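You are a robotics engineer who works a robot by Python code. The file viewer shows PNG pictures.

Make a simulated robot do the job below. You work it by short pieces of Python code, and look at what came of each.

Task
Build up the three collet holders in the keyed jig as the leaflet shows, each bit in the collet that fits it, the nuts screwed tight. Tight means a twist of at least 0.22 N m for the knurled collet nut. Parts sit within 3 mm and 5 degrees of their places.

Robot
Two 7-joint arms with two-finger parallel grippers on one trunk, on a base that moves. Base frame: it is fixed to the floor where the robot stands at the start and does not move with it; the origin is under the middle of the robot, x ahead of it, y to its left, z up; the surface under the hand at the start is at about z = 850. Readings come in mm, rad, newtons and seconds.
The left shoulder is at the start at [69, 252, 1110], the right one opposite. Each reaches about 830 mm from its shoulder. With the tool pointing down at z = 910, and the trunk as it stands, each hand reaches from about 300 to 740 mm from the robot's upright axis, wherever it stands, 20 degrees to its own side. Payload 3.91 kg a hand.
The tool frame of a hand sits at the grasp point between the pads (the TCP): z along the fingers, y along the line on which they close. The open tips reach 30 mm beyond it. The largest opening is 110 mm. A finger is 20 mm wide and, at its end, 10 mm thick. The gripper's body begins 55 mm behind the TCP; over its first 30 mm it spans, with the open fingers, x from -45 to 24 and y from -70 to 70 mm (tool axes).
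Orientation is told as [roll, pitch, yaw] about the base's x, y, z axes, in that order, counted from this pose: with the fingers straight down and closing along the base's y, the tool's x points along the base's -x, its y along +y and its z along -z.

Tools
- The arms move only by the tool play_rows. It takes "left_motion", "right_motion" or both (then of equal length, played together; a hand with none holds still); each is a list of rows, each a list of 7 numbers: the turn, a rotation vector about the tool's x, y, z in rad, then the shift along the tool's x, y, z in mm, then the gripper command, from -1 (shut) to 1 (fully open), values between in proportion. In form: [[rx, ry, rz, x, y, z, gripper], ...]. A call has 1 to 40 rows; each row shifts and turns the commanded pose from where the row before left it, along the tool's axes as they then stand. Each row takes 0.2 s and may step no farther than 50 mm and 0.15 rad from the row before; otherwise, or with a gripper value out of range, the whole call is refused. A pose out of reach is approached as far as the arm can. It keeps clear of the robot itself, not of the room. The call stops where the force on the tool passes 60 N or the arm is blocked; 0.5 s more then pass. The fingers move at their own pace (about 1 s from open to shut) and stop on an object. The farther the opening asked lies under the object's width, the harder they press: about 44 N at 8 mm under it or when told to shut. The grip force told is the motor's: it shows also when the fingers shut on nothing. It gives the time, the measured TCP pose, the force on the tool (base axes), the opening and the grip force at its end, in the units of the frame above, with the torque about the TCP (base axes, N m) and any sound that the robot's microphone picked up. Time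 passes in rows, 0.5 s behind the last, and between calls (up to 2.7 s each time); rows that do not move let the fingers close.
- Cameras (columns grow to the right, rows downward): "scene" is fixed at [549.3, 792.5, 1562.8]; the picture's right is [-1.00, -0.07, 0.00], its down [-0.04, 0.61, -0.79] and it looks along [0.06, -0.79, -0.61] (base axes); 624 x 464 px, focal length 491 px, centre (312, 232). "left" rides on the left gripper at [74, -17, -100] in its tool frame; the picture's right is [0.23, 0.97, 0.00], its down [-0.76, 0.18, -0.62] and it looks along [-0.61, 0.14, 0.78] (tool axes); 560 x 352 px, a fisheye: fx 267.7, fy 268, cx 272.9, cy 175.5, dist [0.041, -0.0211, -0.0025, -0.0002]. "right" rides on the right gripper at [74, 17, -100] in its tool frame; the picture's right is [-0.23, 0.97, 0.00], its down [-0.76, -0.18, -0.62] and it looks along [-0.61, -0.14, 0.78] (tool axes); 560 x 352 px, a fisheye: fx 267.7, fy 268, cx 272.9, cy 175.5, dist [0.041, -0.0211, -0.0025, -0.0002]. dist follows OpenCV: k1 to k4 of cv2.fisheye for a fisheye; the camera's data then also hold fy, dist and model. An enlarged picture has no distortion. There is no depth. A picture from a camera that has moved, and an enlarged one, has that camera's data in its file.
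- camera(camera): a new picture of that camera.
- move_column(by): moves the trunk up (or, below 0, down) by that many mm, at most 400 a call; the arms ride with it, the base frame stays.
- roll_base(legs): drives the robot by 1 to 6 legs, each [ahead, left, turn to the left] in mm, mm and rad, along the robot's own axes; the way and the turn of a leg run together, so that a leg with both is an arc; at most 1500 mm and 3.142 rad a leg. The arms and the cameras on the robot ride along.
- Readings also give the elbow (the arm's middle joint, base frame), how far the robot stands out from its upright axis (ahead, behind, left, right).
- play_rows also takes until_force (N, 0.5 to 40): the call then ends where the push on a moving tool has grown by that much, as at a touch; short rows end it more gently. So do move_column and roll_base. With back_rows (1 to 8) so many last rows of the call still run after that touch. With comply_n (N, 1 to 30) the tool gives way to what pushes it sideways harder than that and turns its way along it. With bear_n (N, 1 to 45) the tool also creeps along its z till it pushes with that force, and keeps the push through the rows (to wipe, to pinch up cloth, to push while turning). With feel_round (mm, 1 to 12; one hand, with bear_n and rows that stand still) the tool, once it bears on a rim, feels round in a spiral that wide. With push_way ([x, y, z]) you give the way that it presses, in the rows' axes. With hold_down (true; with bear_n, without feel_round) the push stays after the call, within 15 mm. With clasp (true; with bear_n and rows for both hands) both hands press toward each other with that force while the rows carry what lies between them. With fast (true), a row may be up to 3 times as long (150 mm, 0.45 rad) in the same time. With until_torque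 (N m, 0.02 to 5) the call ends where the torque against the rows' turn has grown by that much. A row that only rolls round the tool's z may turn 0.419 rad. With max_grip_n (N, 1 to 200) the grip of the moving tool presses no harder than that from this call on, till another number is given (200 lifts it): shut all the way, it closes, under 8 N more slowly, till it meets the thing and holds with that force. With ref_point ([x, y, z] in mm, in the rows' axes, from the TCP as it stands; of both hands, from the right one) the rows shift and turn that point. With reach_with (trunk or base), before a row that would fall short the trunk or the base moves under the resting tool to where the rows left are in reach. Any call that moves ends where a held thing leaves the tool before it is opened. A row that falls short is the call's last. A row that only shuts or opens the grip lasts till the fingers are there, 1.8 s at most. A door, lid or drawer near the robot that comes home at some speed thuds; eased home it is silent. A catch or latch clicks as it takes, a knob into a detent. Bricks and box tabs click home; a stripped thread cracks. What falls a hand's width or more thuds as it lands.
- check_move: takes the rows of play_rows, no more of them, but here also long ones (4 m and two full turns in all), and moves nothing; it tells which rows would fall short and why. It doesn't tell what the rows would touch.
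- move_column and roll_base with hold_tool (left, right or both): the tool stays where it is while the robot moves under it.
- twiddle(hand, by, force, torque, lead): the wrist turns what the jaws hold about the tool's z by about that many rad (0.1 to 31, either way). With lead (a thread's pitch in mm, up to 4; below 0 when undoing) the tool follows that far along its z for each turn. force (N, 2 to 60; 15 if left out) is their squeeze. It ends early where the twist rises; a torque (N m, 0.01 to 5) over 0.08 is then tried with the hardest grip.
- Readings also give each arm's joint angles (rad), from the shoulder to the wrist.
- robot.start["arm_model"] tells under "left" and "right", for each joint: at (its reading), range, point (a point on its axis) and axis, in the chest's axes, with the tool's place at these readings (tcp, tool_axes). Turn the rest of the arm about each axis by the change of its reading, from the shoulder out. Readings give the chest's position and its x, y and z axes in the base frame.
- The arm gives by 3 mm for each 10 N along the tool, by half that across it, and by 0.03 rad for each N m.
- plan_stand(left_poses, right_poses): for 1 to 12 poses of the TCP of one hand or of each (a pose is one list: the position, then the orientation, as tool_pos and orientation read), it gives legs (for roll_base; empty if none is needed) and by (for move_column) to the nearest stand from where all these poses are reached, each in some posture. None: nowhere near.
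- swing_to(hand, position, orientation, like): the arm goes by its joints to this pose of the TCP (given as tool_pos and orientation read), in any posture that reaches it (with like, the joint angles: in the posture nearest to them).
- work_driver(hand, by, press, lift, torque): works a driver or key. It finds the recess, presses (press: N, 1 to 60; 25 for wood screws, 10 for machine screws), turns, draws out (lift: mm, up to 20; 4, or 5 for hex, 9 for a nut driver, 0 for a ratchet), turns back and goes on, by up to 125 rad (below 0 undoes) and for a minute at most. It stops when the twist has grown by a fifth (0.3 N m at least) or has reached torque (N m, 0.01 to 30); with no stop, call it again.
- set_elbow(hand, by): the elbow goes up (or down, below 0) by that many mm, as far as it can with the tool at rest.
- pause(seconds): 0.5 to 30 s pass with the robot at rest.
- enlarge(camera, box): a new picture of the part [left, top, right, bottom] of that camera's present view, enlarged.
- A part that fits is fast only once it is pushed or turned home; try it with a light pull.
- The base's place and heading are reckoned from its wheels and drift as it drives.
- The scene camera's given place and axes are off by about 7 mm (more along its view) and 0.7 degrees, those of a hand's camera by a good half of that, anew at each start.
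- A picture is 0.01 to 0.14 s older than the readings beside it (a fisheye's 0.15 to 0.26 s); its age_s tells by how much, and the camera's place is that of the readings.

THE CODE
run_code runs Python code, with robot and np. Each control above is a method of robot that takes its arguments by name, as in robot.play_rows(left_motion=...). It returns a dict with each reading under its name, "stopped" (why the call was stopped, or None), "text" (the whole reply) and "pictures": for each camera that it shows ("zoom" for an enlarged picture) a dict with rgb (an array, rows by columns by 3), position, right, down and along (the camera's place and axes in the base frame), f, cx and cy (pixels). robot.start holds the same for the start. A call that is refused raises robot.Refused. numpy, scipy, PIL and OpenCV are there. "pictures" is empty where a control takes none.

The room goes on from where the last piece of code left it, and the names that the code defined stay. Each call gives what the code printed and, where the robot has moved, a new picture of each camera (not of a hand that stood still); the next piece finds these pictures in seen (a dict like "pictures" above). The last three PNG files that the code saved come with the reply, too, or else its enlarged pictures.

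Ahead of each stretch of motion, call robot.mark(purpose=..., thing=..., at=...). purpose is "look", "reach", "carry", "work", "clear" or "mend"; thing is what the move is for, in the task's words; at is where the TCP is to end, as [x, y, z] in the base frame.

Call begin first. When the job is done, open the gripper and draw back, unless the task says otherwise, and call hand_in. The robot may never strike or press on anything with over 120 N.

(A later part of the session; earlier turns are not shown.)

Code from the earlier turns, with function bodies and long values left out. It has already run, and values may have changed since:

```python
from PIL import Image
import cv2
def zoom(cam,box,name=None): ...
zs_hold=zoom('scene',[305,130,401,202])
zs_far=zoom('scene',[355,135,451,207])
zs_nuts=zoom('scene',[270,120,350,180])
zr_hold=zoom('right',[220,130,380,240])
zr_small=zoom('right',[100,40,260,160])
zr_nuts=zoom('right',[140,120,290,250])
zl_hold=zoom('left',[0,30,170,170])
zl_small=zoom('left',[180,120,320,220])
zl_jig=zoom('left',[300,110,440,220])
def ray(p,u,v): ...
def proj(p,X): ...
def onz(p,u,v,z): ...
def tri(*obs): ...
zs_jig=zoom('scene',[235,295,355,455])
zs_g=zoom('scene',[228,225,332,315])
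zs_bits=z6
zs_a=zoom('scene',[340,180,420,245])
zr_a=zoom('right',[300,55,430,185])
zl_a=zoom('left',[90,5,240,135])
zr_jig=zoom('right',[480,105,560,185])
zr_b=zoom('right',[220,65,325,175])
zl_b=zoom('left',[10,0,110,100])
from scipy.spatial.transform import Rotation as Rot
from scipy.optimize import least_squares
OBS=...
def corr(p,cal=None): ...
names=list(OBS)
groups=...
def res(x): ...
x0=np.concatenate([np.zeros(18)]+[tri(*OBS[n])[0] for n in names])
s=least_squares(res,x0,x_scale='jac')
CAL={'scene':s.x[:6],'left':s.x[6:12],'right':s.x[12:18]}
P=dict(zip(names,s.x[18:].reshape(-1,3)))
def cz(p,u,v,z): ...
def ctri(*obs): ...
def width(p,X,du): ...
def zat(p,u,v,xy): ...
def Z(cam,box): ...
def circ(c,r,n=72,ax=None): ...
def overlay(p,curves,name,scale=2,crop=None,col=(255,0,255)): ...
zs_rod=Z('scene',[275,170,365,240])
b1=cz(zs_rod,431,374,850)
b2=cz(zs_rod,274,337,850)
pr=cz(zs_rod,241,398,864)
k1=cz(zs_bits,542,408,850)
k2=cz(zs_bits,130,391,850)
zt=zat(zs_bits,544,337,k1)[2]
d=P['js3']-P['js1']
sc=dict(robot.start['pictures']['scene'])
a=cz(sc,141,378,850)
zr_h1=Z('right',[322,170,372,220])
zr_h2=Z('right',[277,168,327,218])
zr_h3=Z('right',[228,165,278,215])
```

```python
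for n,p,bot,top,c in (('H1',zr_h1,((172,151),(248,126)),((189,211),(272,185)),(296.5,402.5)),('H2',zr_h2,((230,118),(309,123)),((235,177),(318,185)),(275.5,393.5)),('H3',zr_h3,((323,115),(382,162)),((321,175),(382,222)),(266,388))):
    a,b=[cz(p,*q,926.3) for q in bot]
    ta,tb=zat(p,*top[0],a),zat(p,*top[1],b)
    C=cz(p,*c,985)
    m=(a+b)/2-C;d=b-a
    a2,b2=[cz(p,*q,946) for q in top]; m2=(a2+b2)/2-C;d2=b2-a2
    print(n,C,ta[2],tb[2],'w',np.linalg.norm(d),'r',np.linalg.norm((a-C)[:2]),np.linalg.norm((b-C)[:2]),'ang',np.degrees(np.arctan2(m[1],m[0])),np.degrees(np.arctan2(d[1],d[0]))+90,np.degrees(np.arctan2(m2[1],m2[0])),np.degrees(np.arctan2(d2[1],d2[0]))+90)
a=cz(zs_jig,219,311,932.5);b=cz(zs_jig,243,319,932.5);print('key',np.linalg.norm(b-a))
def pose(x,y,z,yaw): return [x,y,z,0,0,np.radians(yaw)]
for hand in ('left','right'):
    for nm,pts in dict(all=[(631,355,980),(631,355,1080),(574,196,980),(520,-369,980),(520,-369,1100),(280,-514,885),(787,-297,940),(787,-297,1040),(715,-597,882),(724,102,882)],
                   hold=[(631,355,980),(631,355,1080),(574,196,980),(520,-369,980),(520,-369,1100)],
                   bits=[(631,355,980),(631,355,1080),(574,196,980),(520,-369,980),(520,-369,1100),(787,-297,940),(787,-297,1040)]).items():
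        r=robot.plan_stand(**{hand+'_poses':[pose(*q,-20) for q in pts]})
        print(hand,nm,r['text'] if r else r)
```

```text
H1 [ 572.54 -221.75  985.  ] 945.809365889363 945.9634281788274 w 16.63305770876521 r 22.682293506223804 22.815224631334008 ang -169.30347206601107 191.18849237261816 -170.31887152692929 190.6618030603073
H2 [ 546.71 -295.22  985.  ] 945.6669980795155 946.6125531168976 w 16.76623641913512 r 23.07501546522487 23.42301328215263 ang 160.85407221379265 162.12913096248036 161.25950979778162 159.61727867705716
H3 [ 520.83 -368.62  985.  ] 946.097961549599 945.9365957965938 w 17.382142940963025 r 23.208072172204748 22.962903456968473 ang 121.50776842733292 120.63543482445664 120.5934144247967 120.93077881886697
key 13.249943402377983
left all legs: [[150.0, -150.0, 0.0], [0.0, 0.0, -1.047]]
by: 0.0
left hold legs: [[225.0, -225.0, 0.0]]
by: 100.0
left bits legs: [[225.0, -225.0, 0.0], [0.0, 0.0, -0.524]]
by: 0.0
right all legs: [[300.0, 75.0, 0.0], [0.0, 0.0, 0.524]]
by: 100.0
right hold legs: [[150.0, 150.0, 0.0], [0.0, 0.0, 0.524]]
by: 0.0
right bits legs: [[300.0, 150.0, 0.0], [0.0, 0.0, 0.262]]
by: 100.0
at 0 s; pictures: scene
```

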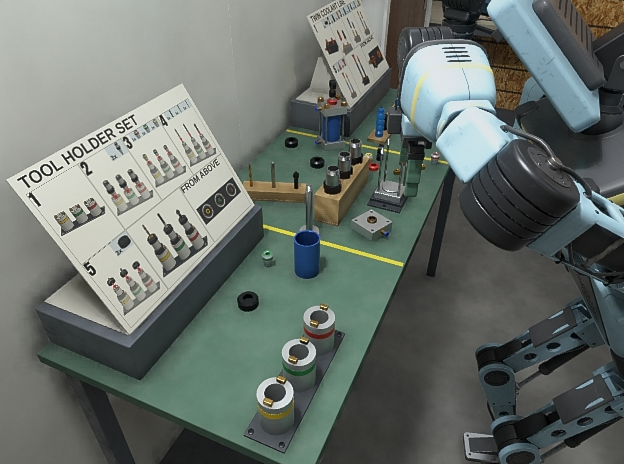

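```python
za=Z('scene',[380,130,624,464]); zb=Z('left',[200,0,560,240]); zc=Z('right',[0,0,560,200])
print(cz(sc,432,275,0),cz(sc,478,445,0),cz(sc,478,445,200))
for uv in ((495,365),(585,315),(610,340),(530,255),(520,130),(560,270)):
    o,d=ray(corr(sc),*uv)
    print(uv,[o+d*(y-o[1])/d[1] for y in (0,80)])
```

```text
[ 102.88 -976.65    0.  ] [  45.69 -130.14    0.  ] [109.28 -12.4  200.  ]
(495, 365) [array([150.6 ,   0.  , 583.97]), array([190.31,  80.  , 683.26])]
(585, 315) [array([ -0.03,   0.  , 774.56]), array([ 54.87,  80.  , 854.64])]
(610, 340) [array([-80.43,   0.  , 699.67]), array([-17.43,  80.  , 787.3 ])]
(530, 255) [array([161.34,   0.  , 934.6 ]), array([199.96,  80.  , 998.54])]
(520, 130) [array([ 250.77,    0.  , 1204.57]), array([ 280.38,   80.  , 1241.29])]
(560, 270) [array([ 91.62,   0.  , 899.55]), array([137.27,  80.  , 967.02])]
at 0 s; pictures: 041_zoom.png, 042_zoom.png, 043_zoom.png
```

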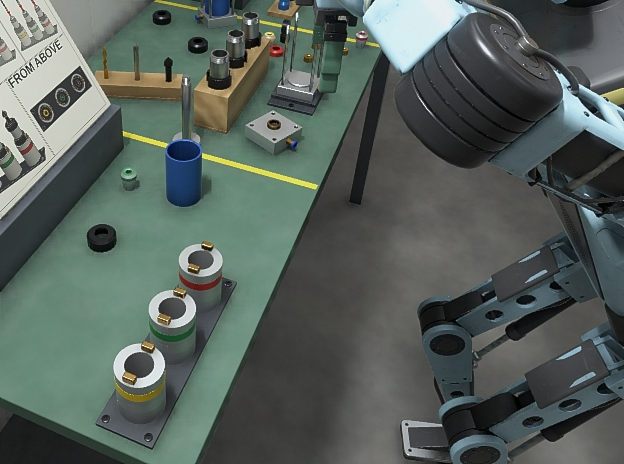

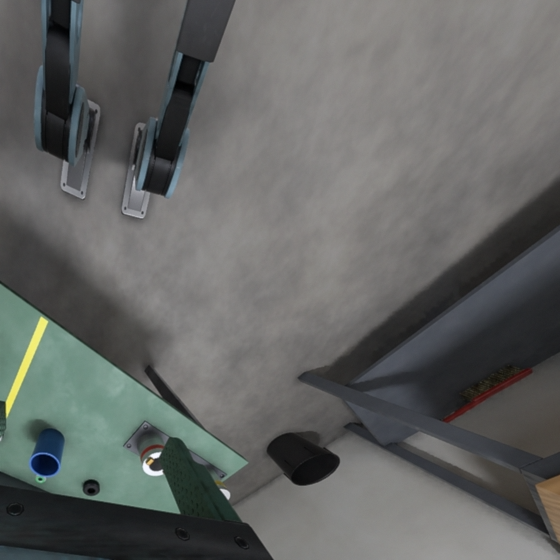

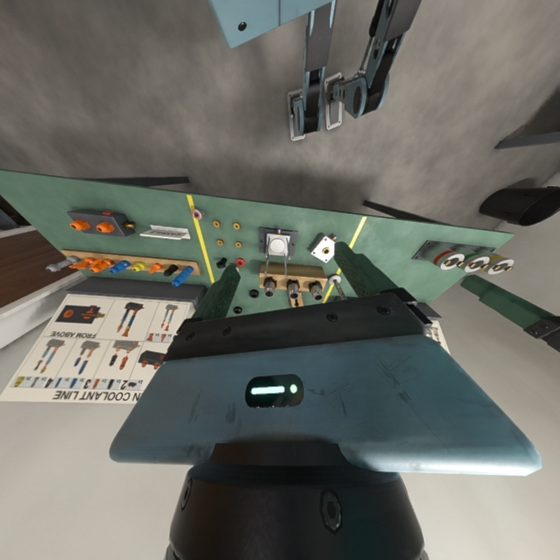

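```python
zs_hand=Z('scene',[330,20,570,210]); zs_back=Z('scene',[230,0,430,190]); zl_back=Z('left',[0,90,80,190])
```

```text
at 0 s; pictures: 044_zoom.png, 045_zoom.png, 046_zoom.png
```

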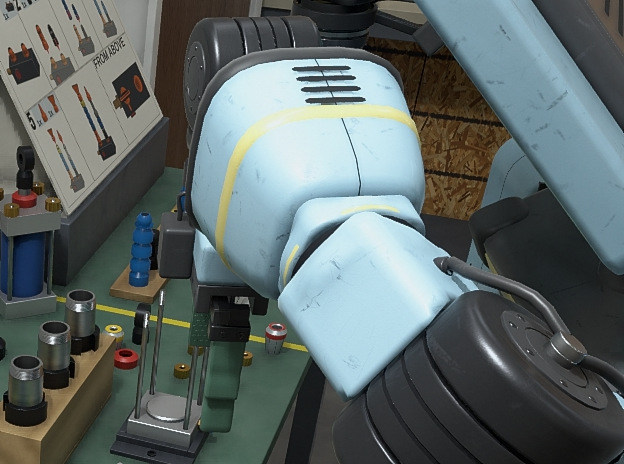

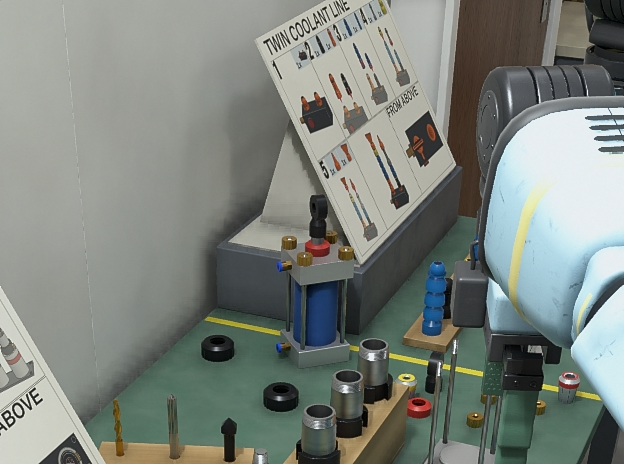

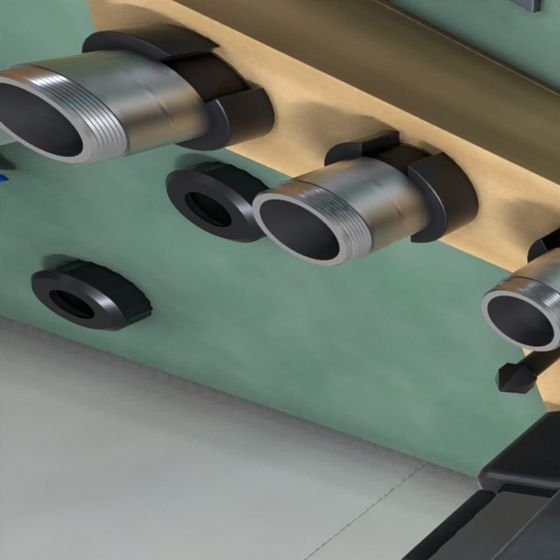

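```python
TH=np.radians(-19.45);eu=np.array([np.cos(TH),np.sin(TH),0]);ev=np.array([-np.sin(TH),np.cos(TH),0]);ez=np.array([0,0,1.])
def uv(X): return np.array([np.dot(X,eu),np.dot(X,ev),X[2]])
def xy(u,v,z): return u*eu+v*ev+z*ez
o1,a=ray(corr(zs_back),66,10);_,b=ray(corr(zs_back),97,410);n1=np.cross(a,b)
for q in ((428,461),(303,560)):
    o2,d=ray(corr(zl_back),*q);X=o2+d*((o1-o2)@n1)/(d@n1);print('seam',X,uv(X))
for q in ((214,309),(82,428)):print('back edge',uv(cz(zs_back,*q,850)))
for q in ((0,318),(428,461)):print('back edge',uv(cz(zl_back,*q,850)))
cs=[cz(zs_nuts,*q,850) for q in ((428,239),(584,214),(369,160))];print('cyl',cs,[uv(c) for c in cs])
cc=(cs[1]+cs[2])/2;print(cc,uv(cc),zat(zs_back,318,196,cc),zat(zs_back,305,254,cs[0]))
for q in ((218,308),(359,334)):print('leaf2',uv(cz(zs_back,*q,850)))
for q in ((141,378),(264,240)):print('leaf1',uv(cz(sc,*q,850)))
o,d=ray(corr(sc),183,84);X=o+d*(140-o@ev)/(d@ev);print('leaf1 top',uv(X))
o,d=ray(corr(sc),7,180);X=o+d*(570-o@ev)/(d@ev);print('leaf1 top',uv(X))
o,d=ray(corr(zs_back),256,41);X=o+d*(-450-o@ev)/(d@ev);print('leaf2 top',uv(X))
X=ctri((zs_hold,447,224),(zr_small,373,436))[0];print('red ring',X,uv(X),width(zs_hold,X,64))
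X=cz(zr_small,286,425,850);print('rod eye',X,uv(X),zat(zs_hold,492,92,X))
for n in ('Jy','Jg','Jr','H1','H2','H3','Cy','Cg','Cr','N1','N2','N3','blue','rod1','rod2'):print(n,uv(P[n]))
print('piston',uv([620,-135,990]))
zs_f=Z('scene',[380,90,450,205])
zr_f=Z('right',[80,60,520,352])
```

```text
seam [ 850.46 -473.11  833.85] [ 959.46 -162.92  833.85]
seam [ 848.99 -472.13  938.7 ] [ 957.75 -162.49  938.7 ]
back edge [ 934.98 -440.4   850.  ]
back edge [934.34 -89.08 850.  ]
back edge [ 938.83 -389.29  850.  ]
back edge [ 935.37 -151.46  850.  ]
cyl [array([ 607.08, -564.47,  850.  ]), array([ 545.48, -591.59,  850.  ]), array([ 635.43, -631.11,  850.  ])] [array([ 760.39, -330.11,  850.  ]), array([ 711.34, -376.2 ,  850.  ]), array([ 809.32, -383.51,  850.  ])]
[ 590.46 -611.35  850.  ] [ 760.33 -379.85  850.  ] [ 592.75 -611.27 1055.64] [ 604.33 -564.59 1002.09]
leaf2 [ 931.36 -445.58  850.  ]
leaf2 [ 726.33 -452.65  850.  ]
leaf1 [728.45 569.54 850.  ]
leaf1 [719.26 140.28 850.  ]
leaf1 top [ 886.08  140.   1200.64]
leaf1 top [ 864.2   570.   1215.17]
leaf2 top [ 876.06 -450.   1202.33]
red ring [ 458.79 -469.83  861.56] [ 589.05 -290.25  861.56] 28.854658857516835
rod eye [ 442.53 -527.87  850.  ] [ 593.05 -350.39  850.  ] [ 440.79 -527.73  899.33]
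Jy [476.54 545.28 924.48]
Jg [475.77 460.2  924.22]
Jr [476.31 376.51 924.45]
H1 [612.52 -19.03 984.94]
H2 [612.89 -96.81 984.82]
H3 [ 612.94 -174.76  985.08]
Cy [ 612.25 -303.95  882.46]
Cg [669.22 213.72 882.37]
Cr [ 435.65 -391.73  882.47]
N1 [648.93 337.23 867.26]
N2 [ 748.05 -242.2   867.28]
N3 [ 872.89 -324.8   867.17]
blue [582.56 194.1  937.72]
rod1 [ 528.8  -133.99 1003.9 ]
rod2 [ 528.88 -187.65 1003.82]
piston [629.57  79.15 990.  ]
at 0 s; pictures: 047_zoom.png, 048_zoom.png
```

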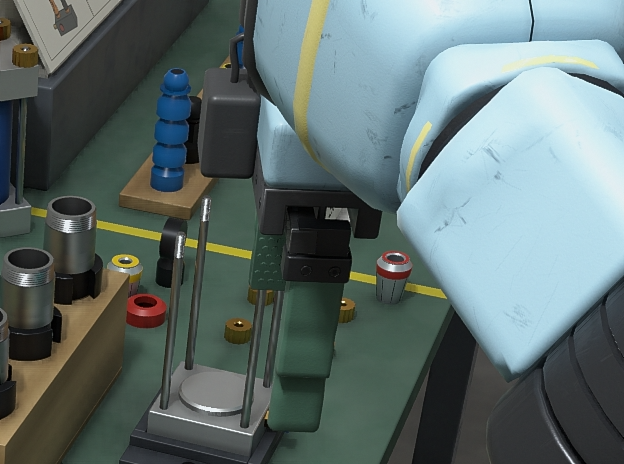

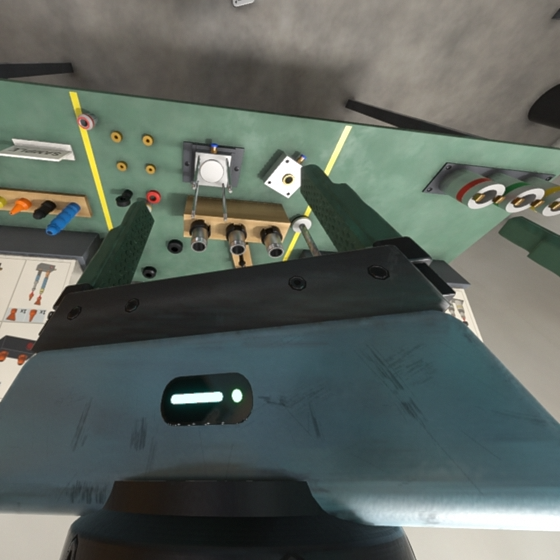

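```python
T=np.array(robot.start['left_tool_pos'])
def ony(p,u,v,y):
    o,d=ray(corr(p),u,v);return o+d*(y-o[1])/d[1]
def onx(p,u,v,x):
    o,d=ray(corr(p),u,v);return o+d*(x-o[0])/d[0]
for nm,q,y in (('tipL',(268,430),65),('tipR',(318,432),65),('railL',(256,192),70),('railR',(379,237),70),('boxL',(200,172),20),('boxR',(252,176),20),('boxtop',(205,95),20),('boxtopback',(207,70),-20),('blueL',(260,150),70),('wristL',(244,50),0)):
    print(nm,ony(zs_f,*q,T[1]+y)-T)
print('wrist',ony(zs_hand,190,170,T[1])-T,ony(zs_hand,420,130,T[1]+30)-T)
TR=np.array(robot.start['right_tool_pos'])
for nm,q,x in (('blackL',(167,360),-24),('blackR',(437,330),-24),('blackL2',(182,323),-24),('blackR2',(410,293),-24),('blueL',(110,458),-26),('blueR',(541,465),-26),('cylL',(190,470),-20),('cylR',(385,470),-20)):
    print(nm,onx(zc,*q,TR[0]+x)-TR)
for nm,q in (('tip',(zr_a,291,250)),('tip',(zr_a,288,362))): print(nm,ony(*q,TR[1]+55)-TR)
for nm,q in (('tip',(zr_nuts,182,138)),('tip',(zr_nuts,229,222))): print(nm,ony(*q,TR[1]-55)-TR)
AM=robot.start['arm_model']
def fk(hand,q,full=False):
    m=AM[hand];R=np.eye(3);t=np.zeros(3);pts=[];axs=[]
    for i in range(7):
        a=np.array(m['axis'][i]);a=a/np.linalg.norm(a);p=np.array(m['point'][i])
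        pts.append(R@p+t);axs.append(R@a)
        th=q[i]-m['at'][i];K=np.array([[0,-a[2],a[1]],[a[2],0,-a[0]],[-a[1],a[0],0]])
        Ri=np.eye(3)+np.sin(th)*K+(1-np.cos(th))*K@K
        t=t+R@(p-Ri@p);R=R@Ri
    tcp=R@np.array(m['tcp'])+t;Rt=R@np.array(m['tool_axes']).T
    return (tcp,Rt,np.array(pts),np.array(axs)) if full else (tcp,Rt)
for h in ('left','right'):
    tcp,Rt,pts,axs=fk(h,np.zeros(7),True);print(h,tcp,Rt,pts,axs,sep='\n')
```

```text
tipL [ 11.08  65.   -30.01]
tipR [ -9.36  65.   -29.79]
railL [29.03 70.   79.45]
railR [-19.52  70.    62.86]
boxL [46.33 20.   62.81]
boxR [25.39 20.   62.  ]
boxtop [47.65 20.   95.78]
boxtopback [ 44.41 -20.    89.36]
blueL [29.54 70.   96.6 ]
wristL [ 32.43  -0.   106.69]
wrist [ 31.84  -0.   127.85] [-98.55  30.   168.97]
blackL [-24.   -44.59  74.45]
blackR [-24.    55.61  74.06]
blackL2 [-24.   -49.78  55.89]
blackR2 [-24.    58.96  58.27]
blueL [-26.   -41.11  98.94]
blueR [-26.    49.7   98.63]
cylL [-20.   -20.15 100.8 ]
cylR [-20.    26.6   99.95]
tip [-11.47  55.   -23.27]
tip [  6.23  55.   -23.39]
tip [ -5.21 -55.   -34.01]
tip [ 13.6  -55.   -34.68]
left
[  19.83  252.14 -829.97]
[[-1.  0. -0.]
 [ 0.  1.  0.]
 [ 0.  0. -1.]]
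[[  20.    182.      0.  ]
 [  20.    252.      0.  ]
 [  20.02  252.    -99.81]
 [  50.01  252.02 -332.78]
 [  19.92  251.99 -431.06]
 [  19.91  252.01 -639.95]
 [  19.84  252.06 -694.97]]
[[ 0. -1.  0.]
 [ 1.  0. -0.]
 [ 0. -0.  1.]
 [ 0. -1. -0.]
 [ 0. -0.  1.]
 [ 0. -1. -0.]
 [ 0. -0.  1.]]
right
[  19.98 -251.89 -830.05]
[[-1.  0.  0.]
 [ 0.  1.  0.]
 [-0.  0. -1.]]
[[  20.   -182.      0.  ]
 [  20.   -252.      0.  ]
 [  19.97 -251.99  -99.79]
 [  49.96 -252.   -332.82]
 [  19.95 -251.93 -431.14]
 [  19.96 -251.92 -640.03]
 [  19.95 -251.9  -695.05]]
[[ 0. -1.  0.]
 [-1.  0.  0.]
 [-0.  0. -1.]
 [-0. -1. -0.]
 [-0.  0. -1.]
 [-0. -1. -0.]
 [ 0.  0. -1.]]
at 0 s; pictures: none, as the robot has not moved
```

```python
print('leg',ctri((zb,147,367),(zc,364,203)),uv(cz(zb,147,367,0)),uv(cz(sc,190,432,0)))
def Rx(a):c,s=np.cos(a),np.sin(a);return np.array([[1,0,0],[0,c,-s],[0,s,c]])
def Ry(a):c,s=np.cos(a),np.sin(a);return np.array([[c,0,s],[0,1,0],[-s,0,c]])
def Rz(a):c,s=np.cos(a),np.sin(a);return np.array([[c,-s,0],[s,c,0],[0,0,1]])
R0=np.diag([-1.,1,-1])
def Rtool(o): return Rz(o[2])@Ry(o[1])@Rx(o[0])@R0
LIM=np.array(AM['right']['range'])
L1=np.hypot(333,30);L2=np.hypot(307,30);A1=np.arctan2(30,333);A2=np.arctan2(30,307)
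def wrap(a): return (a+np.pi)%(2*np.pi)-np.pi
def ik_r(tcp,Rt,sw,up=np.array([0,0,1.]),wflip=1):
    # right arm, chest frame; sw: 0 = elbow out to the right, + up
    S=np.array([20,-252,0.]);W=tcp-190*Rt[:,2];w=W-S;d=np.linalg.norm(w)
    if d>L1+L2-1: return None
    w/=d
    q4=np.pi-np.arccos((L1**2+L2**2-d*d)/(2*L1*L2))+A1+A2
    o=np.cross(w,up);o/=np.linalg.norm(o);u=np.cross(o,w);e=np.cos(sw)*o+np.sin(sw)*u
    El=np.array([30,0,-333.]);Wl=El+Ry(-q4)@np.array([-30,0,-307.]);wl=Wl/np.linalg.norm(Wl);el=El-(El@wl)*wl;el/=np.linalg.norm(el)
    R3=np.stack([w,e,np.cross(w,e)],1)@np.stack([wl,el,np.cross(wl,el)],1).T
    a,b,c=Rot.from_matrix(R3).as_euler('YXZ')
    Rw=(R3@Ry(-q4)).T@Rt@R0.T
    f,g,h=Rot.from_matrix(Rw).as_euler('ZYZ')
    if wflip>0: f,g,h=wrap(f+np.pi),-g,wrap(h+np.pi)
    return np.array([-a,-b,-c,q4,-f,-g,-h]),S+R3@El
def stand_chest(base,bow,cx,czz):
    Rc=Rz(base[2])@Ry(bow);return np.array([base[0],base[1],0])+Rz(base[2])@np.array([cx,0,czz]),Rc
def ikw(X,psi,sw,ch,wflip=1):
    c,Rc=ch;Rt=Rtool([0,0,TH+np.radians(psi)])
    r=ik_r(Rc.T@(X-c),Rc.T@Rt,np.radians(sw),Rc.T@ez,wflip)
    return None if r is None else (r[0],c+Rc@r[1])
KP=dict(Jy=(477,545,985,20),JyH=(477,545,1100,20),Jr=(477,376,985,20),JrH=(477,376,1100,20),mid=(540,130,1090,0),H1=(612,-19,985,-40),H1H=(612,-19,1100,-40),H3=(612,-175,985,-40),H3H=(612,-175,1090,-40),Cy=(612,-304,895,-40),CyH=(612,-304,1060,-40),Cr=(436,-392,895,-40),CrH=(436,-392,1060,-40),Cg=(669,214,895,0),drill=(841,-18,940,0),N1=(649,337,884,0),N2=(748,-242,884,-40),N3=(873,-325,884,-40))
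def report(su,sv,th,bow,cx,czz):
    hd=TH+np.radians(th);so=Rz(hd)@(np.array([cx,0,0])+Ry(bow)@np.array([20,-252,0]));b=xy(su,sv,0)-so
    ch=stand_chest((b[0],b[1],hd),bow,cx,czz);print('stand',b[:2],np.degrees(hd),uv(b))
    for n,(u,v,z,psi) in KP.items():
        ok=[];best=None
        for sw in range(-80,91,5):
            r=ikw(xy(u,v,z),psi,sw,ch)
            if r is None: break
            m=np.minimum(r[0]-LIM[:,0],LIM[:,1]-r[0])[:6].min()
            if m>0.03:
                ok.append(sw)
                if best is None or m>best[0]:best=(m,sw,r)
        print('  ',n,(ok[0],ok[-1]) if ok else None,*( (round(best[0],2),best[1],best[2][0],uv(best[2][1]).round()) if best else ()))
q,E=ik_r(np.array([300,-300,-200.]),R0,0.1);print(fk('right',q))
report(290,70,25,np.radians(29),52,1119)
report(290,70,25,np.radians(10),52,1240)
```

```text
leg (array([583.32, 365.39,  31.5 ]), [3.4, 3.4]) [427.33 549.27   0.  ] [997.51 250.89  -0.  ]
(array([ 300.1 , -299.61, -200.13]), array([[-1., -0.,  0.],
       [-0.,  1., -0.],
       [-0., -0., -1.]]))
stand [203.22 213.54] 5.550000000000002 [120.52 269.02   9.7 ]
   Jy (-25, 70) 0.35 5 [ 2.23 -0.05 -1.55  1.47 -1.42  1.6  -1.53] [ 567.  250. 1161.]
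   JyH (-10, 55) 0.33 20 [ 2.56 -0.07 -1.6   1.33 -1.09  1.62 -1.65] [ 533.  243. 1261.]
   Jr (-20, 50) 0.39 5 [ 2.26  0.42 -1.54  2.13 -1.37  1.57 -1.35] [ 617.  101. 1169.]
   JrH (-10, 35) 0.37 15 [ 2.6   0.42 -1.54  1.98 -1.04  1.6  -1.48] [ 584.   88. 1267.]
   mid (-15, -5) 0.18 -5 [ 2.74  1.25 -1.65  2.33 -1.03  1.82 -1.57] [ 515. -164. 1189.]
   H1 (-20, -10) 0.2 -10 [-0.75  1.41  1.51  2.22 -1.45  1.8  -1.51] [ 412. -241. 1101.]
   H1H None
   H3 (-20, -10) 0.18 -10 [-0.97  1.15  1.72  1.95 -1.52  1.8  -2.05] [ 325. -262. 1103.]
   H3H None
   Cy (-35, 5) 0.34 -10 [-0.73  1.07  1.37  1.58 -1.73  1.67 -2.49] [ 308. -260. 1061.]
   CyH None
   Cr (-30, 5) 0.29 -10 [-0.86  0.66  1.54  1.62 -1.72  1.67 -2.87] [ 170. -238. 1060.]
   CrH None
   Cg (-25, 35) 0.55 10 [ 2.26  0.98 -1.88  1.96 -1.53  1.39 -1.74] [ 588.  -79. 1139.]
   drill (-35, 25) 0.51 10 [ 2.4   1.16 -1.99  1.22 -1.41  1.5  -2.67] [ 554. -131. 1148.]
   N1 (-30, 50) 0.66 15 [ 2.25  0.61 -1.9   1.78 -1.48  1.31 -1.57] [ 621.   39. 1149.]
   N2 (-45, 90) 0.49 0 [-0.34  1.49  0.81  1.24 -1.61  1.52 -2.39] [ 440. -228. 1091.]
   N3 None
stand [201.03 213.32] 5.550000000000002 [118.52 268.09   3.47]
   Jy (-40, 60) 0.35 -5 [ 1.6  -0.05 -1.59  1.48 -1.72  1.55 -1.53] [ 567.  250. 1187.]
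   JyH (-25, 75) 0.35 5 [ 1.88 -0.05 -1.56  1.48 -1.44  1.58 -1.52] [ 568.  250. 1282.]
   Jr (-30, 70) 0.39 -5 [ 1.56  0.42 -1.59  2.13 -1.76  1.58 -1.35] [ 618.  102. 1179.]
   JrH (-20, 80) 0.38 5 [ 1.91  0.42 -1.56  2.13 -1.4   1.56 -1.35] [ 619.  102. 1289.]
   mid None
   H1 (-30, 0) 0.3 -10 [-0.51  1.26  0.63  2.22 -1.81  1.66 -1.56] [ 395. -237. 1155.]
   H1H (-20, -10) 0.17 -10 [-0.98  1.4   1.39  2.22 -1.49  1.79 -1.51] [ 410. -242. 1220.]
   H3 (-30, 90) 0.29 -15 [-0.78  1.03  1.06  1.95 -1.84  1.71 -2.11] [ 315. -249. 1139.]
   H3H (-20, -15) 0.1 -15 [-1.05  1.14  1.5   1.96 -1.61  1.85 -2.05] [ 327. -260. 1197.]
   Cy (-65, 90) 0.48 -15 [-0.65  0.97  0.92  1.47 -1.96  1.53 -2.57] [ 312. -238. 1109.]
   CyH (-30, -15) 0.16 -20 [-0.92  1.08  1.43  1.58 -1.79  1.84 -2.5 ] [ 317. -257. 1173.]
   Cr (-60, 0) 0.36 -25 [-0.77  0.58  1.31  1.51 -2.09  1.65 -3.01] [ 190. -206. 1076.]
   CrH (-30, -20) 0.09 -25 [-1.03  0.69  1.67  1.62 -1.85  1.91 -2.9 ] [ 187. -237. 1155.]
   Cg (-45, 40) 0.66 5 [ 1.47  0.94 -1.68  1.85 -1.83  1.3  -1.75] [ 587.  -70. 1173.]
   drill (-70, 35) 0.73 15 [ 1.69  1.13 -1.84  1.16 -1.46  1.27 -2.69] [ 564. -121. 1219.]
   N1 (-55, 45) 0.72 5 [ 1.52  0.59 -1.76  1.66 -1.79  1.28 -1.58] [ 616.   45. 1167.]
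   N2 (-70, 35) 0.91 25 [ 1.19  1.49 -1.53  1.1  -1.36  1.1  -2.46] [ 472. -209. 1208.]
   N3 None
at 0 s; pictures: none, as the robot has not moved
```

```python
print('other bench',cz(zb,300,377,0),cz(zb,345,426,0),cz(zb,340,383,200),cz(zb,559,222,200),cz(zb,280,445,0))
robot.mark(purpose='reach',thing='first collet holder',at=[572,-222,985])
r=robot.move_column(by=115)
print(r['text'])
```

```text
other bench [ 443.13 1208.89    0.  ] [ 626.3  1723.21    0.  ] [ 409.83 1221.42  200.  ] [-160.58 1442.61  200.  ] [ 839.51 1431.51    0.  ]
time: 2.0
left_tool_pos: [432.5, 32.4, 1264.2]
left_orientation: [0.0, 0.004, 0.002]
left_wrist_force: [0.4, -0.1, -0.2]
left_torque: [-0.01, 0.0, 0.0]
left_finger_gap: 109.8
left_finger_force: 0.0
left_joint angles: [2.053, 0.227, -1.243, 1.484, -1.333, 1.965, -1.792]
left_elbow: [343.9, 299.7, 1330.8]
right_tool_pos: [324.8, -285.4, 1288.4]
right_orientation: [-0.002, 0.008, -0.001]
right_wrist_force: [-0.1, -0.3, 1.4]
right_torque: [-0.01, 0.01, 0.0]
right_finger_gap: 109.9
right_finger_force: 0.0
right_joint angles: [0.113, 2.381, 0.545, 2.035, 2.44, -1.485, 0.703]
right_elbow: [76.9, -469.9, 1484.7]
trunk travel left (down, up): [-489.0, 25.0]
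robot x, y, heading: [-0.7, -1.2, 0.003]
stands out: [478.0, 280.0, 371.0, 551.0]
chest position: [6.6, 0.2, 1241.2]
chest axes: [[0.9741, 0.0, -0.226], [0.0, 1.0, 0.0], [0.226, 0.0, 0.9741]]
at 2 s; pictures: scene, right, left
```

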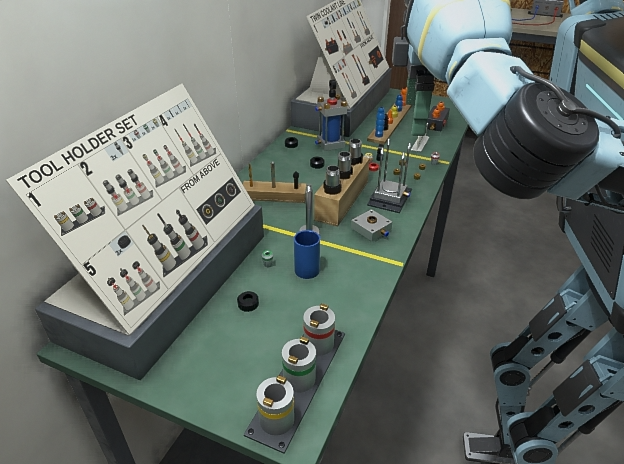

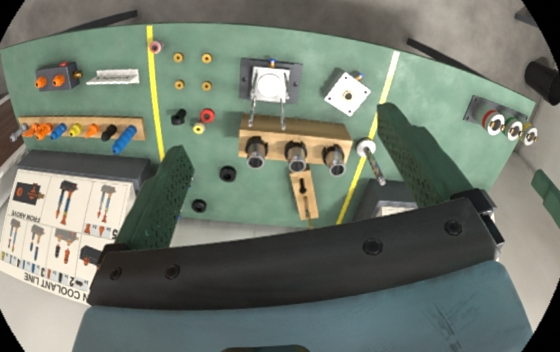

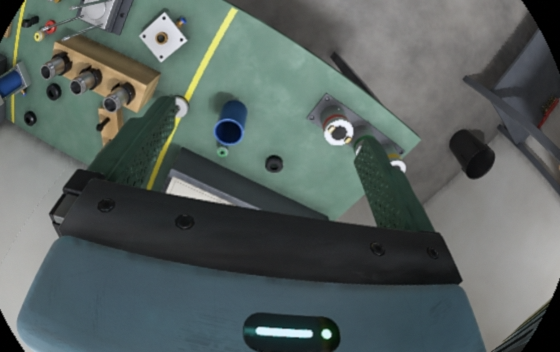

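```python
ST=r
z2r_a=Z('right',[235,125,355,225]);z2r_b=Z('right',[160,100,245,220]);z2r_c=Z('right',[135,25,225,100]);z2r_jig=Z('right',[460,90,545,150]);z2r_d=Z('right',[290,45,405,125])
z2l_a=Z('left',[20,0,200,150]);z2l_b=Z('left',[200,90,365,185])
def state(hand='right',st=None):
    st=st or ST
    return np.array(st[hand+'_tool_pos'],float),Rtool(st[hand+'_orientation'])
def Rpsi(psi): return Rtool([0,0,TH+np.radians(psi)])
def gcmd(mm): return float(np.clip(mm/55.-1,-1,1))
def rows_from(p0,Rm,poses):
    rows=[]
    for p,R,g in poses:
        rows.append([float(a) for a in list(Rot.from_matrix(Rm.T@R).as_rotvec())+list(Rm.T@(p-p0))+[gcmd(g)]]);p0,Rm=p,R
    return rows
def stand_for(su,sv,th):
    hd=TH+np.radians(th);b=xy(su,sv,0)-Rz(hd)@np.array([26,-252,0]);return b,hd
def virt(su,sv,th,seq):
    b,hd=stand_for(su,sv,th);print('stand',b,np.degrees(hd),uv(b))
    ps=[(Rz(-hd)@(xy(*KP[n][:3])-b),Rz(-hd)@Rpsi(KP[n][3]),60) for n in seq]
    r=robot.check_move(right_motion=rows_from(*state(),ps));print(r['text'])
seq='H1H H1 H1H mid JrH JyH Jy JyH JrH mid H3H H3 H3H mid JrH Jr JrH mid CyH Cy CyH mid JyH mid CrH Cr CrH mid JrH Cg mid drill mid N1 mid N2'.split()
virt(290,70,25,seq)
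virt(290,70,35,seq)
Image.fromarray(z2r_a['rgb']).save('a.png');Image.fromarray(z2r_b['rgb']).save('b.png');Image.fromarray(z2l_b['rgb']).save('c.png')
```

```text
stand [246.51 217.74   0.  ] 5.550000000000002 [159.94 287.4    0.  ]
Traceback (most recent call last):
  File "code20", line 22, in <module>
    virt(290,70,25,seq)
    ~~~~^^^^^^^^^^^^^^^
  File "code20", line 20, in virt
    r=robot.check_move(right_motion=rows_from(*state(),ps));print(r['text'])
Refused: row 21 goes too far
at 2 s; pictures: scene, 055_zoom.png, 056_zoom.png, 057_zoom.png
```

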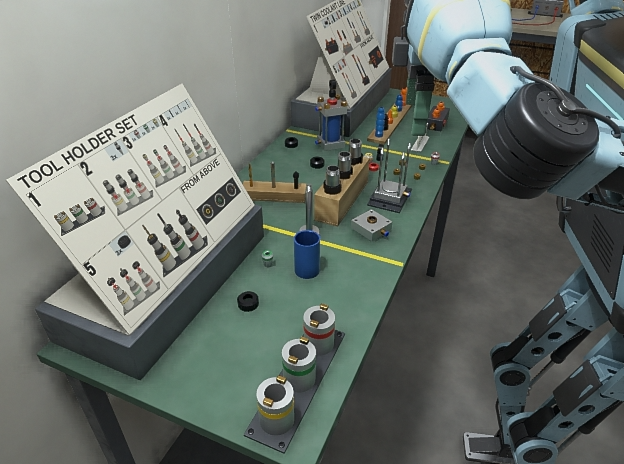

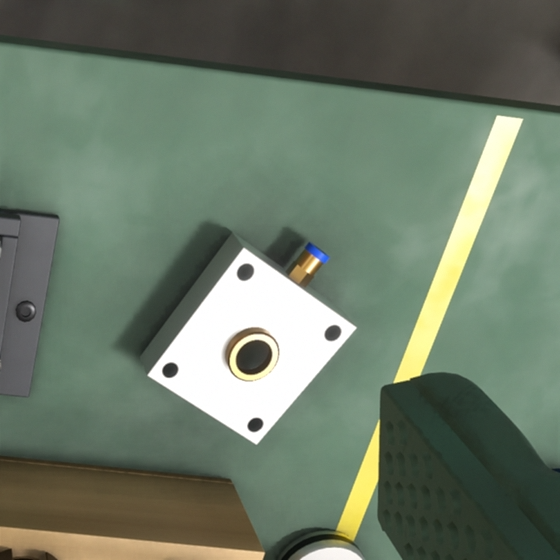

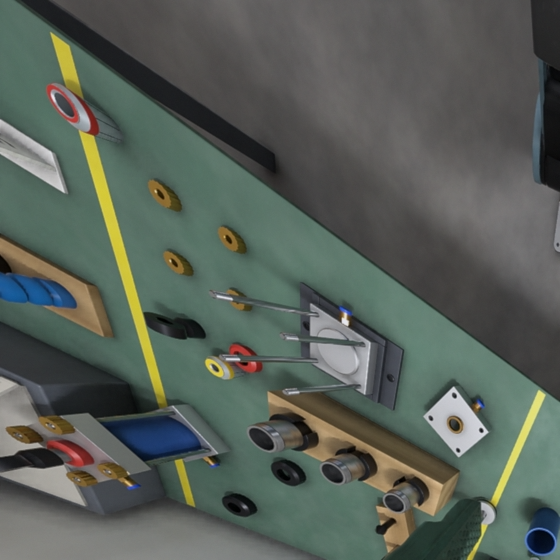

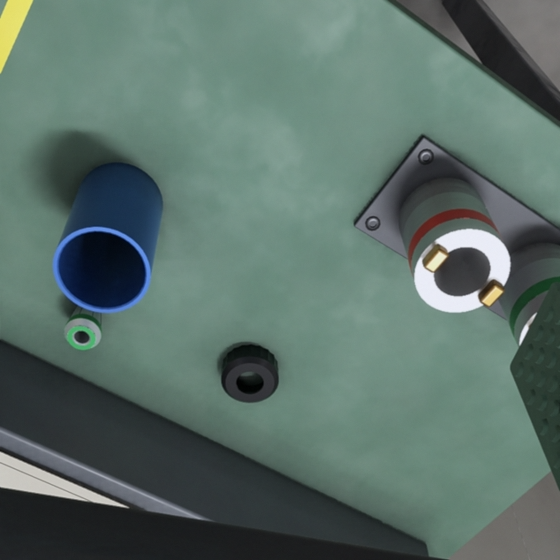

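```python
seqs=['H1H H1 H1H mid JrH JyH Jy JyH JrH mid H3H H3 H3H mid JrH Jr JrH mid CyH Cy'.split(),'mid JyH mid CrH Cr CrH mid JrH Cg mid drill mid N1 mid N2'.split()]
for cand in ((290,70,25),(290,70,35)):
    for s_ in seqs: virt(*cand,s_)
report(290,70,25,np.radians(13),6.6,1241)
Image.fromarray(z2r_a['rgb']).save('a.png');Image.fromarray(z2r_b['rgb']).save('b.png');Image.fromarray(z2r_jig['rgb']).save('c.png')
```

```text
stand [246.51 217.74   0.  ] 5.550000000000002 [159.94 287.4    0.  ]
right hand would fall short: row 5, 6, 7, 8, 9, 15, 16, 17, 18 (row 5: joint 1, 2 at its end (1 is at the shoulder); short by 46.0 mm and 0.052 rad; another posture of the arm reaches the last pose; with reach_with the robot looks for a place from which the rows are in reach)
stand [246.51 217.74   0.  ] 5.550000000000002 [159.94 287.4    0.  ]
Traceback (most recent call last):
  File "code21", line 4, in <module>
    for s_ in seqs: virt(*cand,s_)
                    ~~~~^^^^^^^^^^
  File "code20", line 20, in virt
    r=robot.check_move(right_motion=rows_from(*state(),ps));print(r['text'])
Refused: row 12 goes too far
at 2 s; pictures: scene
```

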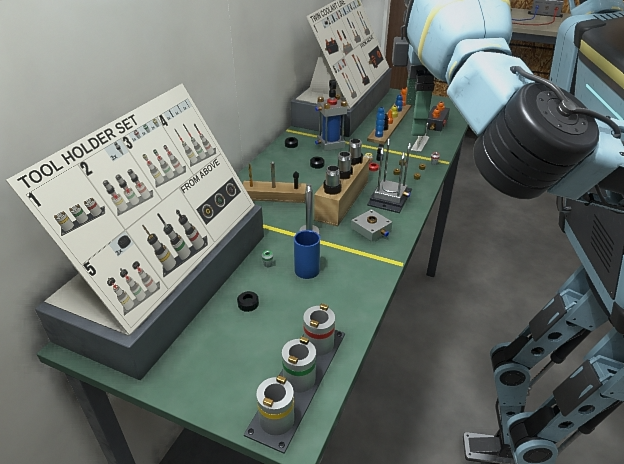

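```python
MIR=np.diag([1.,-1,1])
def virtL(su,sv,th,seq):
    b,hd=stand_for(su,sv,th)
    ps=[(MIR@Rz(-hd)@(xy(*KP[n][:3])-b),MIR@Rz(-hd)@Rpsi(KP[n][3]-30)@MIR,60) for n in seq]
    r=robot.check_move(left_motion=rows_from(*state('left'),ps));print((su,sv,th),r['text'])
seqs=['mid H1H H1 H1H mid JrH JyH Jy JyH JrH mid H3H H3 H3H mid JrH Jr'.split(),'mid CyH Cy CyH mid JyH mid CrH Cr CrH mid JrH'.split(),'JrH Cg mid drill mid JyH N1 mid N2 CyH mid JrH'.split()]
for cand in ((290,70,25),(290,70,35),(270,70,20),(310,40,30)):
    for s_ in seqs: virtL(*cand,s_)
report(290,70,25,np.radians(13),6.6,1241)
Image.fromarray(z2r_a['rgb']).save('a.png');Image.fromarray(z2r_b['rgb']).save('b.png');Image.fromarray(z2r_jig['rgb']).save('c.png')
```

```text
(290, 70, 25) every row is in reach
Traceback (most recent call last):
  File "code22", line 9, in <module>
    for s_ in seqs: virtL(*cand,s_)
                    ~~~~~^^^^^^^^^^
  File "code22", line 6, in virtL
    r=robot.check_move(left_motion=rows_from(*state('left'),ps));print((su,sv,th),r['text'])
Refused: row 12 goes too far
at 2 s; pictures: scene
```

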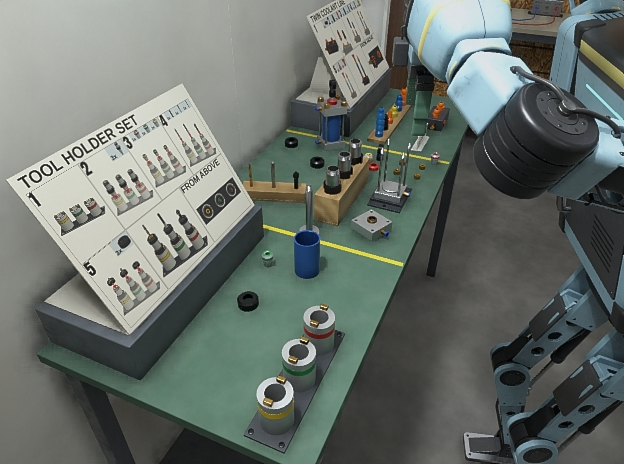

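```python
seqs=['mid H1H H1 H1H mid JrH JyH Jy JyH JrH mid H3H H3 H3H mid JrH Jr'.split(),'mid CyH Cy CyH mid JyH Jy'.split(),'mid H3H CrH Cr CrH H3H mid JrH Jr'.split(),'JrH Cg mid drill mid JyH N1'.split(),'mid N2 CyH mid JrH JyH'.split()]
for cand in ((290,70,25),(290,70,35),(270,70,20),(310,40,30)):
    for s_ in seqs:
        try: virtL(*cand,s_)
        except robot.Refused as e: print(e)
report(290,70,25,np.radians(13),6.6,1241)
Image.fromarray(z2r_a['rgb']).save('a1.png');Image.fromarray(z2r_b['rgb']).save('b1.png');Image.fromarray(z2r_jig['rgb']).save('c1.png')
```

```text
(290, 70, 25) every row is in reach
(290, 70, 25) every row is in reach
(290, 70, 25) every row is in reach
(290, 70, 25) every row is in reach
(290, 70, 25) every row is in reach
(290, 70, 35) every row is in reach
(290, 70, 35) every row is in reach
(290, 70, 35) left hand would fall short: row 3, 4, 5, 6 (row 3: joint 2, 6 at its end (1 is at the shoulder); short by 54.0 mm and 0.0 rad; another posture of the arm reaches the last pose; with reach_with the robot looks for a place from which the rows are in reach)
(290, 70, 35) every row is in reach
(290, 70, 35) every row is in reach
(270, 70, 20) every row is in reach
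(270, 70, 20) every row is in reach
(270, 70, 20) every row is in reach
(270, 70, 20) every row is in reach
(270, 70, 20) every row is in reach
(310, 40, 30) left hand would fall short: row 1, 5, 11, 12, 15 (row 1: joint 4 at its end (1 is at the shoulder); short by 8.0 mm and 0.017 rad; another posture of the arm reaches the last pose; with reach_with the robot looks for a place from which the rows are in reach)
(310, 40, 30) left hand would fall short: row 1, 2, 5, 6 (row 1: joint 4 at its end (1 is at the shoulder); short by 8.0 mm and 0.017 rad; another posture of the arm reaches the last pose; with reach_with the robot looks for a place from which the rows are in reach)
(310, 40, 30) left hand would fall short: row 1, 2, 3, 4, 5, 6, 7, 8 (row 1: joint 4 at its end (1 is at the shoulder); short by 8.0 mm and 0.017 rad; another posture of the arm reaches the last pose; with reach_with the robot looks for a place from which the rows are in reach)
(310, 40, 30) left hand would fall short: row 3, 5 (row 3: joint 4 at its end (1 is at the shoulder); short by 9.0 mm and 0.0 rad; another posture of the arm reaches the last pose; with reach_with the robot looks for a place from which the rows are in reach)
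(310, 40, 30) left hand would fall short: row 1, 4, 5 (row 1: joint 4 at its end (1 is at the shoulder); short by 8.0 mm and 0.017 rad; another posture of the arm reaches the last pose; with reach_with the robot looks for a place from which the rows are in reach)
stand [246.42 217.74] 5.550000000000002 [159.86 287.36   4.5 ]
   Jy (-40, 60) 0.35 -5 [ 1.65 -0.05 -1.59  1.48 -1.72  1.55 -1.53] [ 567.  250. 1187.]
   JyH (-25, 75) 0.35 5 [ 1.93 -0.05 -1.56  1.48 -1.44  1.58 -1.52] [ 568.  250. 1282.]
   Jr (-30, 70) 0.39 -5 [ 1.62  0.42 -1.59  2.13 -1.76  1.58 -1.35] [ 618.  102. 1179.]
   JrH (-20, 80) 0.38 5 [ 1.97  0.42 -1.56  2.13 -1.4   1.56 -1.35] [ 619.  102. 1289.]
   mid None
   H1 (-30, 0) 0.3 -10 [-0.45  1.26  0.63  2.22 -1.81  1.66 -1.56] [ 395. -237. 1155.]
   H1H (-20, -10) 0.22 -10 [-0.93  1.4   1.39  2.22 -1.49  1.79 -1.51] [ 410. -242. 1220.]
   H3 (-30, 90) 0.3 -10 [-0.85  1.07  1.12  1.95 -1.79  1.64 -2.09] [ 314. -255. 1160.]
   H3H (-20, -15) 0.15 -15 [-1.    1.14  1.5   1.96 -1.61  1.85 -2.05] [ 327. -260. 1197.]
   Cy (-65, 90) 0.48 -15 [-0.6   0.97  0.92  1.47 -1.96  1.53 -2.57] [ 312. -238. 1109.]
   CyH (-30, -15) 0.16 -20 [-0.87  1.08  1.43  1.58 -1.79  1.84 -2.5 ] [ 317. -257. 1173.]
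   Cr (-60, 5) 0.37 -20 [-0.78  0.6   1.28  1.51 -2.03  1.59 -2.98] [ 185. -213. 1092.]
   CrH (-30, -20) 0.09 -25 [-0.98  0.69  1.67  1.62 -1.85  1.91 -2.9 ] [ 187. -237. 1155.]
   Cg (-45, 40) 0.66 5 [ 1.52  0.94 -1.68  1.85 -1.83  1.3  -1.75] [ 587.  -70. 1173.]
   drill (-70, 35) 0.73 15 [ 1.74  1.13 -1.84  1.16 -1.46  1.27 -2.69] [ 564. -121. 1219.]
   N1 (-55, 45) 0.72 5 [ 1.58  0.59 -1.76  1.66 -1.79  1.28 -1.58] [ 616.   45. 1167.]
   N2 (-70, 35) 0.91 25 [ 1.24  1.49 -1.53  1.1  -1.36  1.1  -2.46] [ 472. -209. 1208.]
   N3 None
at 2 s; pictures: scene, a1.png, b1.png, c1.png
```

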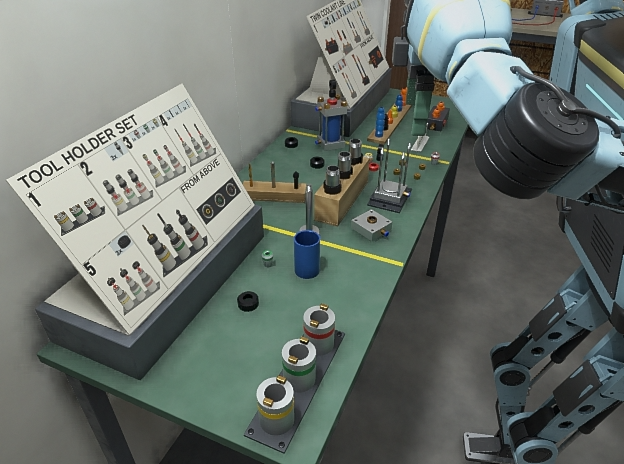

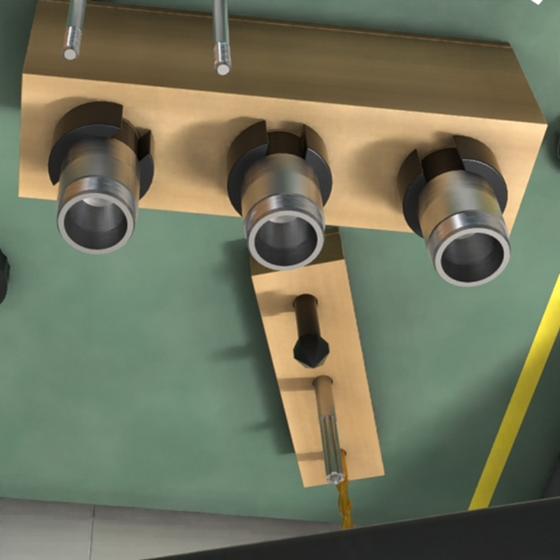

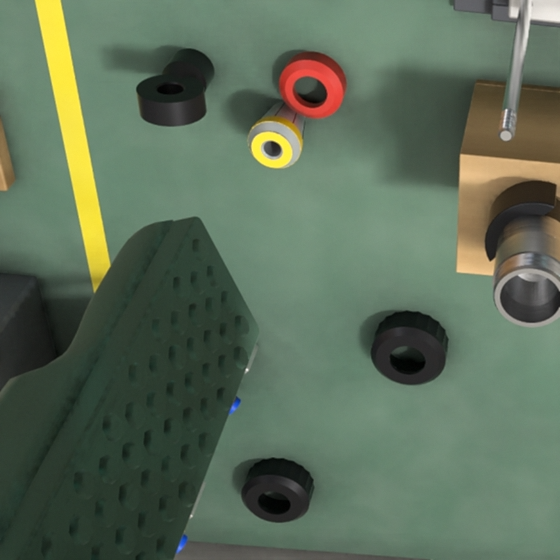

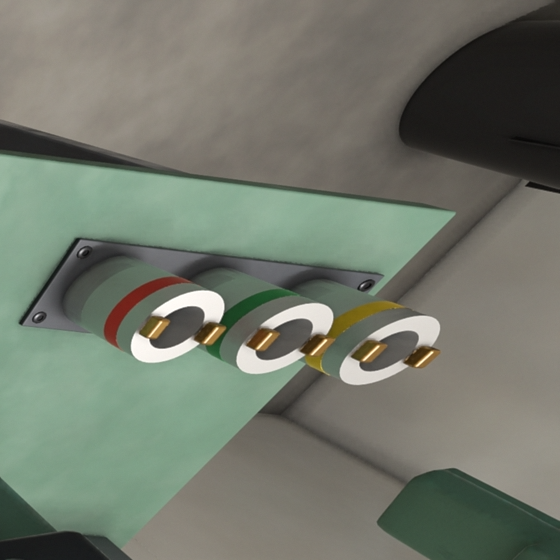

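```python
b,hd=stand_for(280,70,22);print(b,hd,uv(b))
robot.mark(purpose='reach',thing='first collet holder',at=[572,-222,985])
dd=Rz(-hd/2)@(b-[-0.7,-1.2,0])
ST=robot.roll_base(legs=[[float(dd[0]),float(dd[1]),float(hd-0.003)]])
print(ST['text'])
```

```text
[250.14 223.36   0.  ] 0.04450589592585541 [161.49 293.91   0.  ]
time: 4.7
left_tool_pos: [681.8, 270.7, 1267.1]
left_orientation: [-0.001, 0.001, 0.039]
left_wrist_force: [0.6, -0.6, 0.7]
left_torque: [0.02, -0.03, -0.01]
left_finger_gap: 109.8
left_finger_force: 0.1
left_joint angles: [2.056, 0.227, -1.241, 1.485, -1.333, 1.967, -1.792]
left_elbow: [583.2, 533.9, 1331.1]
right_tool_pos: [585.1, -52.6, 1290.6]
right_orientation: [-0.001, 0.0, 0.037]
right_wrist_force: [-0.1, -0.7, 0.4]
right_torque: [0.01, -0.01, 0.02]
right_finger_gap: 109.9
right_finger_force: 0.1
right_joint angles: [0.117, 2.379, 0.545, 2.035, 2.44, -1.485, 0.703]
right_elbow: [348.9, -247.1, 1483.4]
trunk travel left (down, up): [-490.0, 24.0]
robot x, y, heading: [252.0, 221.3, 0.034]
stands out: [475.0, 280.0, 371.0, 552.0]
chest position: [256.2, 222.8, 1241.3]
chest axes: [[0.974, 0.0357, -0.2235], [-0.0365, 0.9993, 0.0004], [0.2234, 0.0078, 0.9747]]
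at 5 s; pictures: scene, right, left
```

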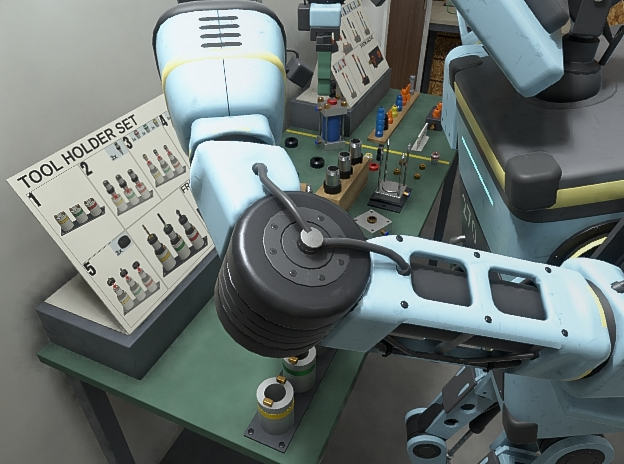

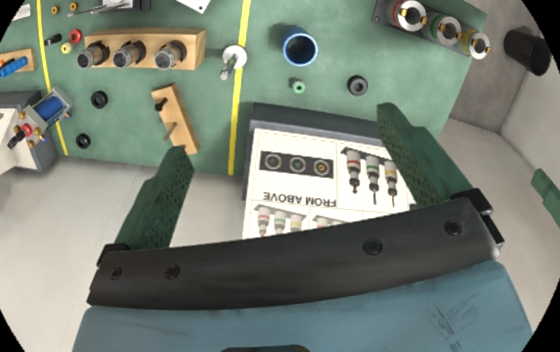

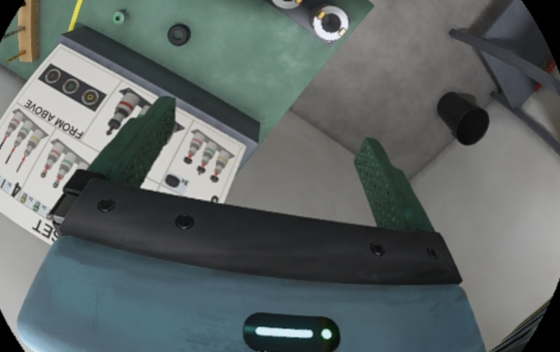

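```python
for n,z in list(globals().items()):
    if isinstance(z,dict) and 'rgb' in z and 'cam' in z: z['ep']=0
EP=1
PICS=[]
def Z(cam,box):
    p=zoom(cam,[int(round(a)) for a in box]); p['cam']=cam; p['ep']=0 if cam=='scene' else EP
    if cam!='scene': p['tool']=state(cam)
    p['rtool']=state('right'); p['gap']=ST['right_finger_gap']
    PICS.append(p); return p
def Zat(cam,X,half):
    p=dict(robot.camera(camera=cam)['pictures'][cam]);p['cam']=cam;p['ep']=0 if cam=='scene' else EP
    c=proj(corr(p),X)[0];H,W=p['rgb'].shape[:2]
    hx,hy=(half*624/464,half) if cam=='scene' else (half,half)
    c=np.clip(c,[hx,hy],[W-hx,H-hy])
    return Z(cam,[c[0]-hx,c[1]-hy,c[0]+hx,c[1]+hy])
print(seen['scene']['position'],seen['scene']['along'])
z3l_jig=Z('left',[270,0,360,60]);z3l_g=Z('left',[100,0,200,60]);z3r_g=Z('right',[270,20,380,105]);z3r_n=Z('right',[10,80,120,170]);z3r_bits=Z('right',[140,80,215,160])
z3r_h=Z('right',[55,15,195,90]);z3r_jig=Z('right',[380,0,500,70]);z3r_leaf=Z('right',[245,125,415,240])
```

```text
[ 549.3  792.5 1562.8] [ 0.06 -0.79 -0.61]
at 5 s; pictures: 094_zoom.png, 095_zoom.png, 096_zoom.png
```

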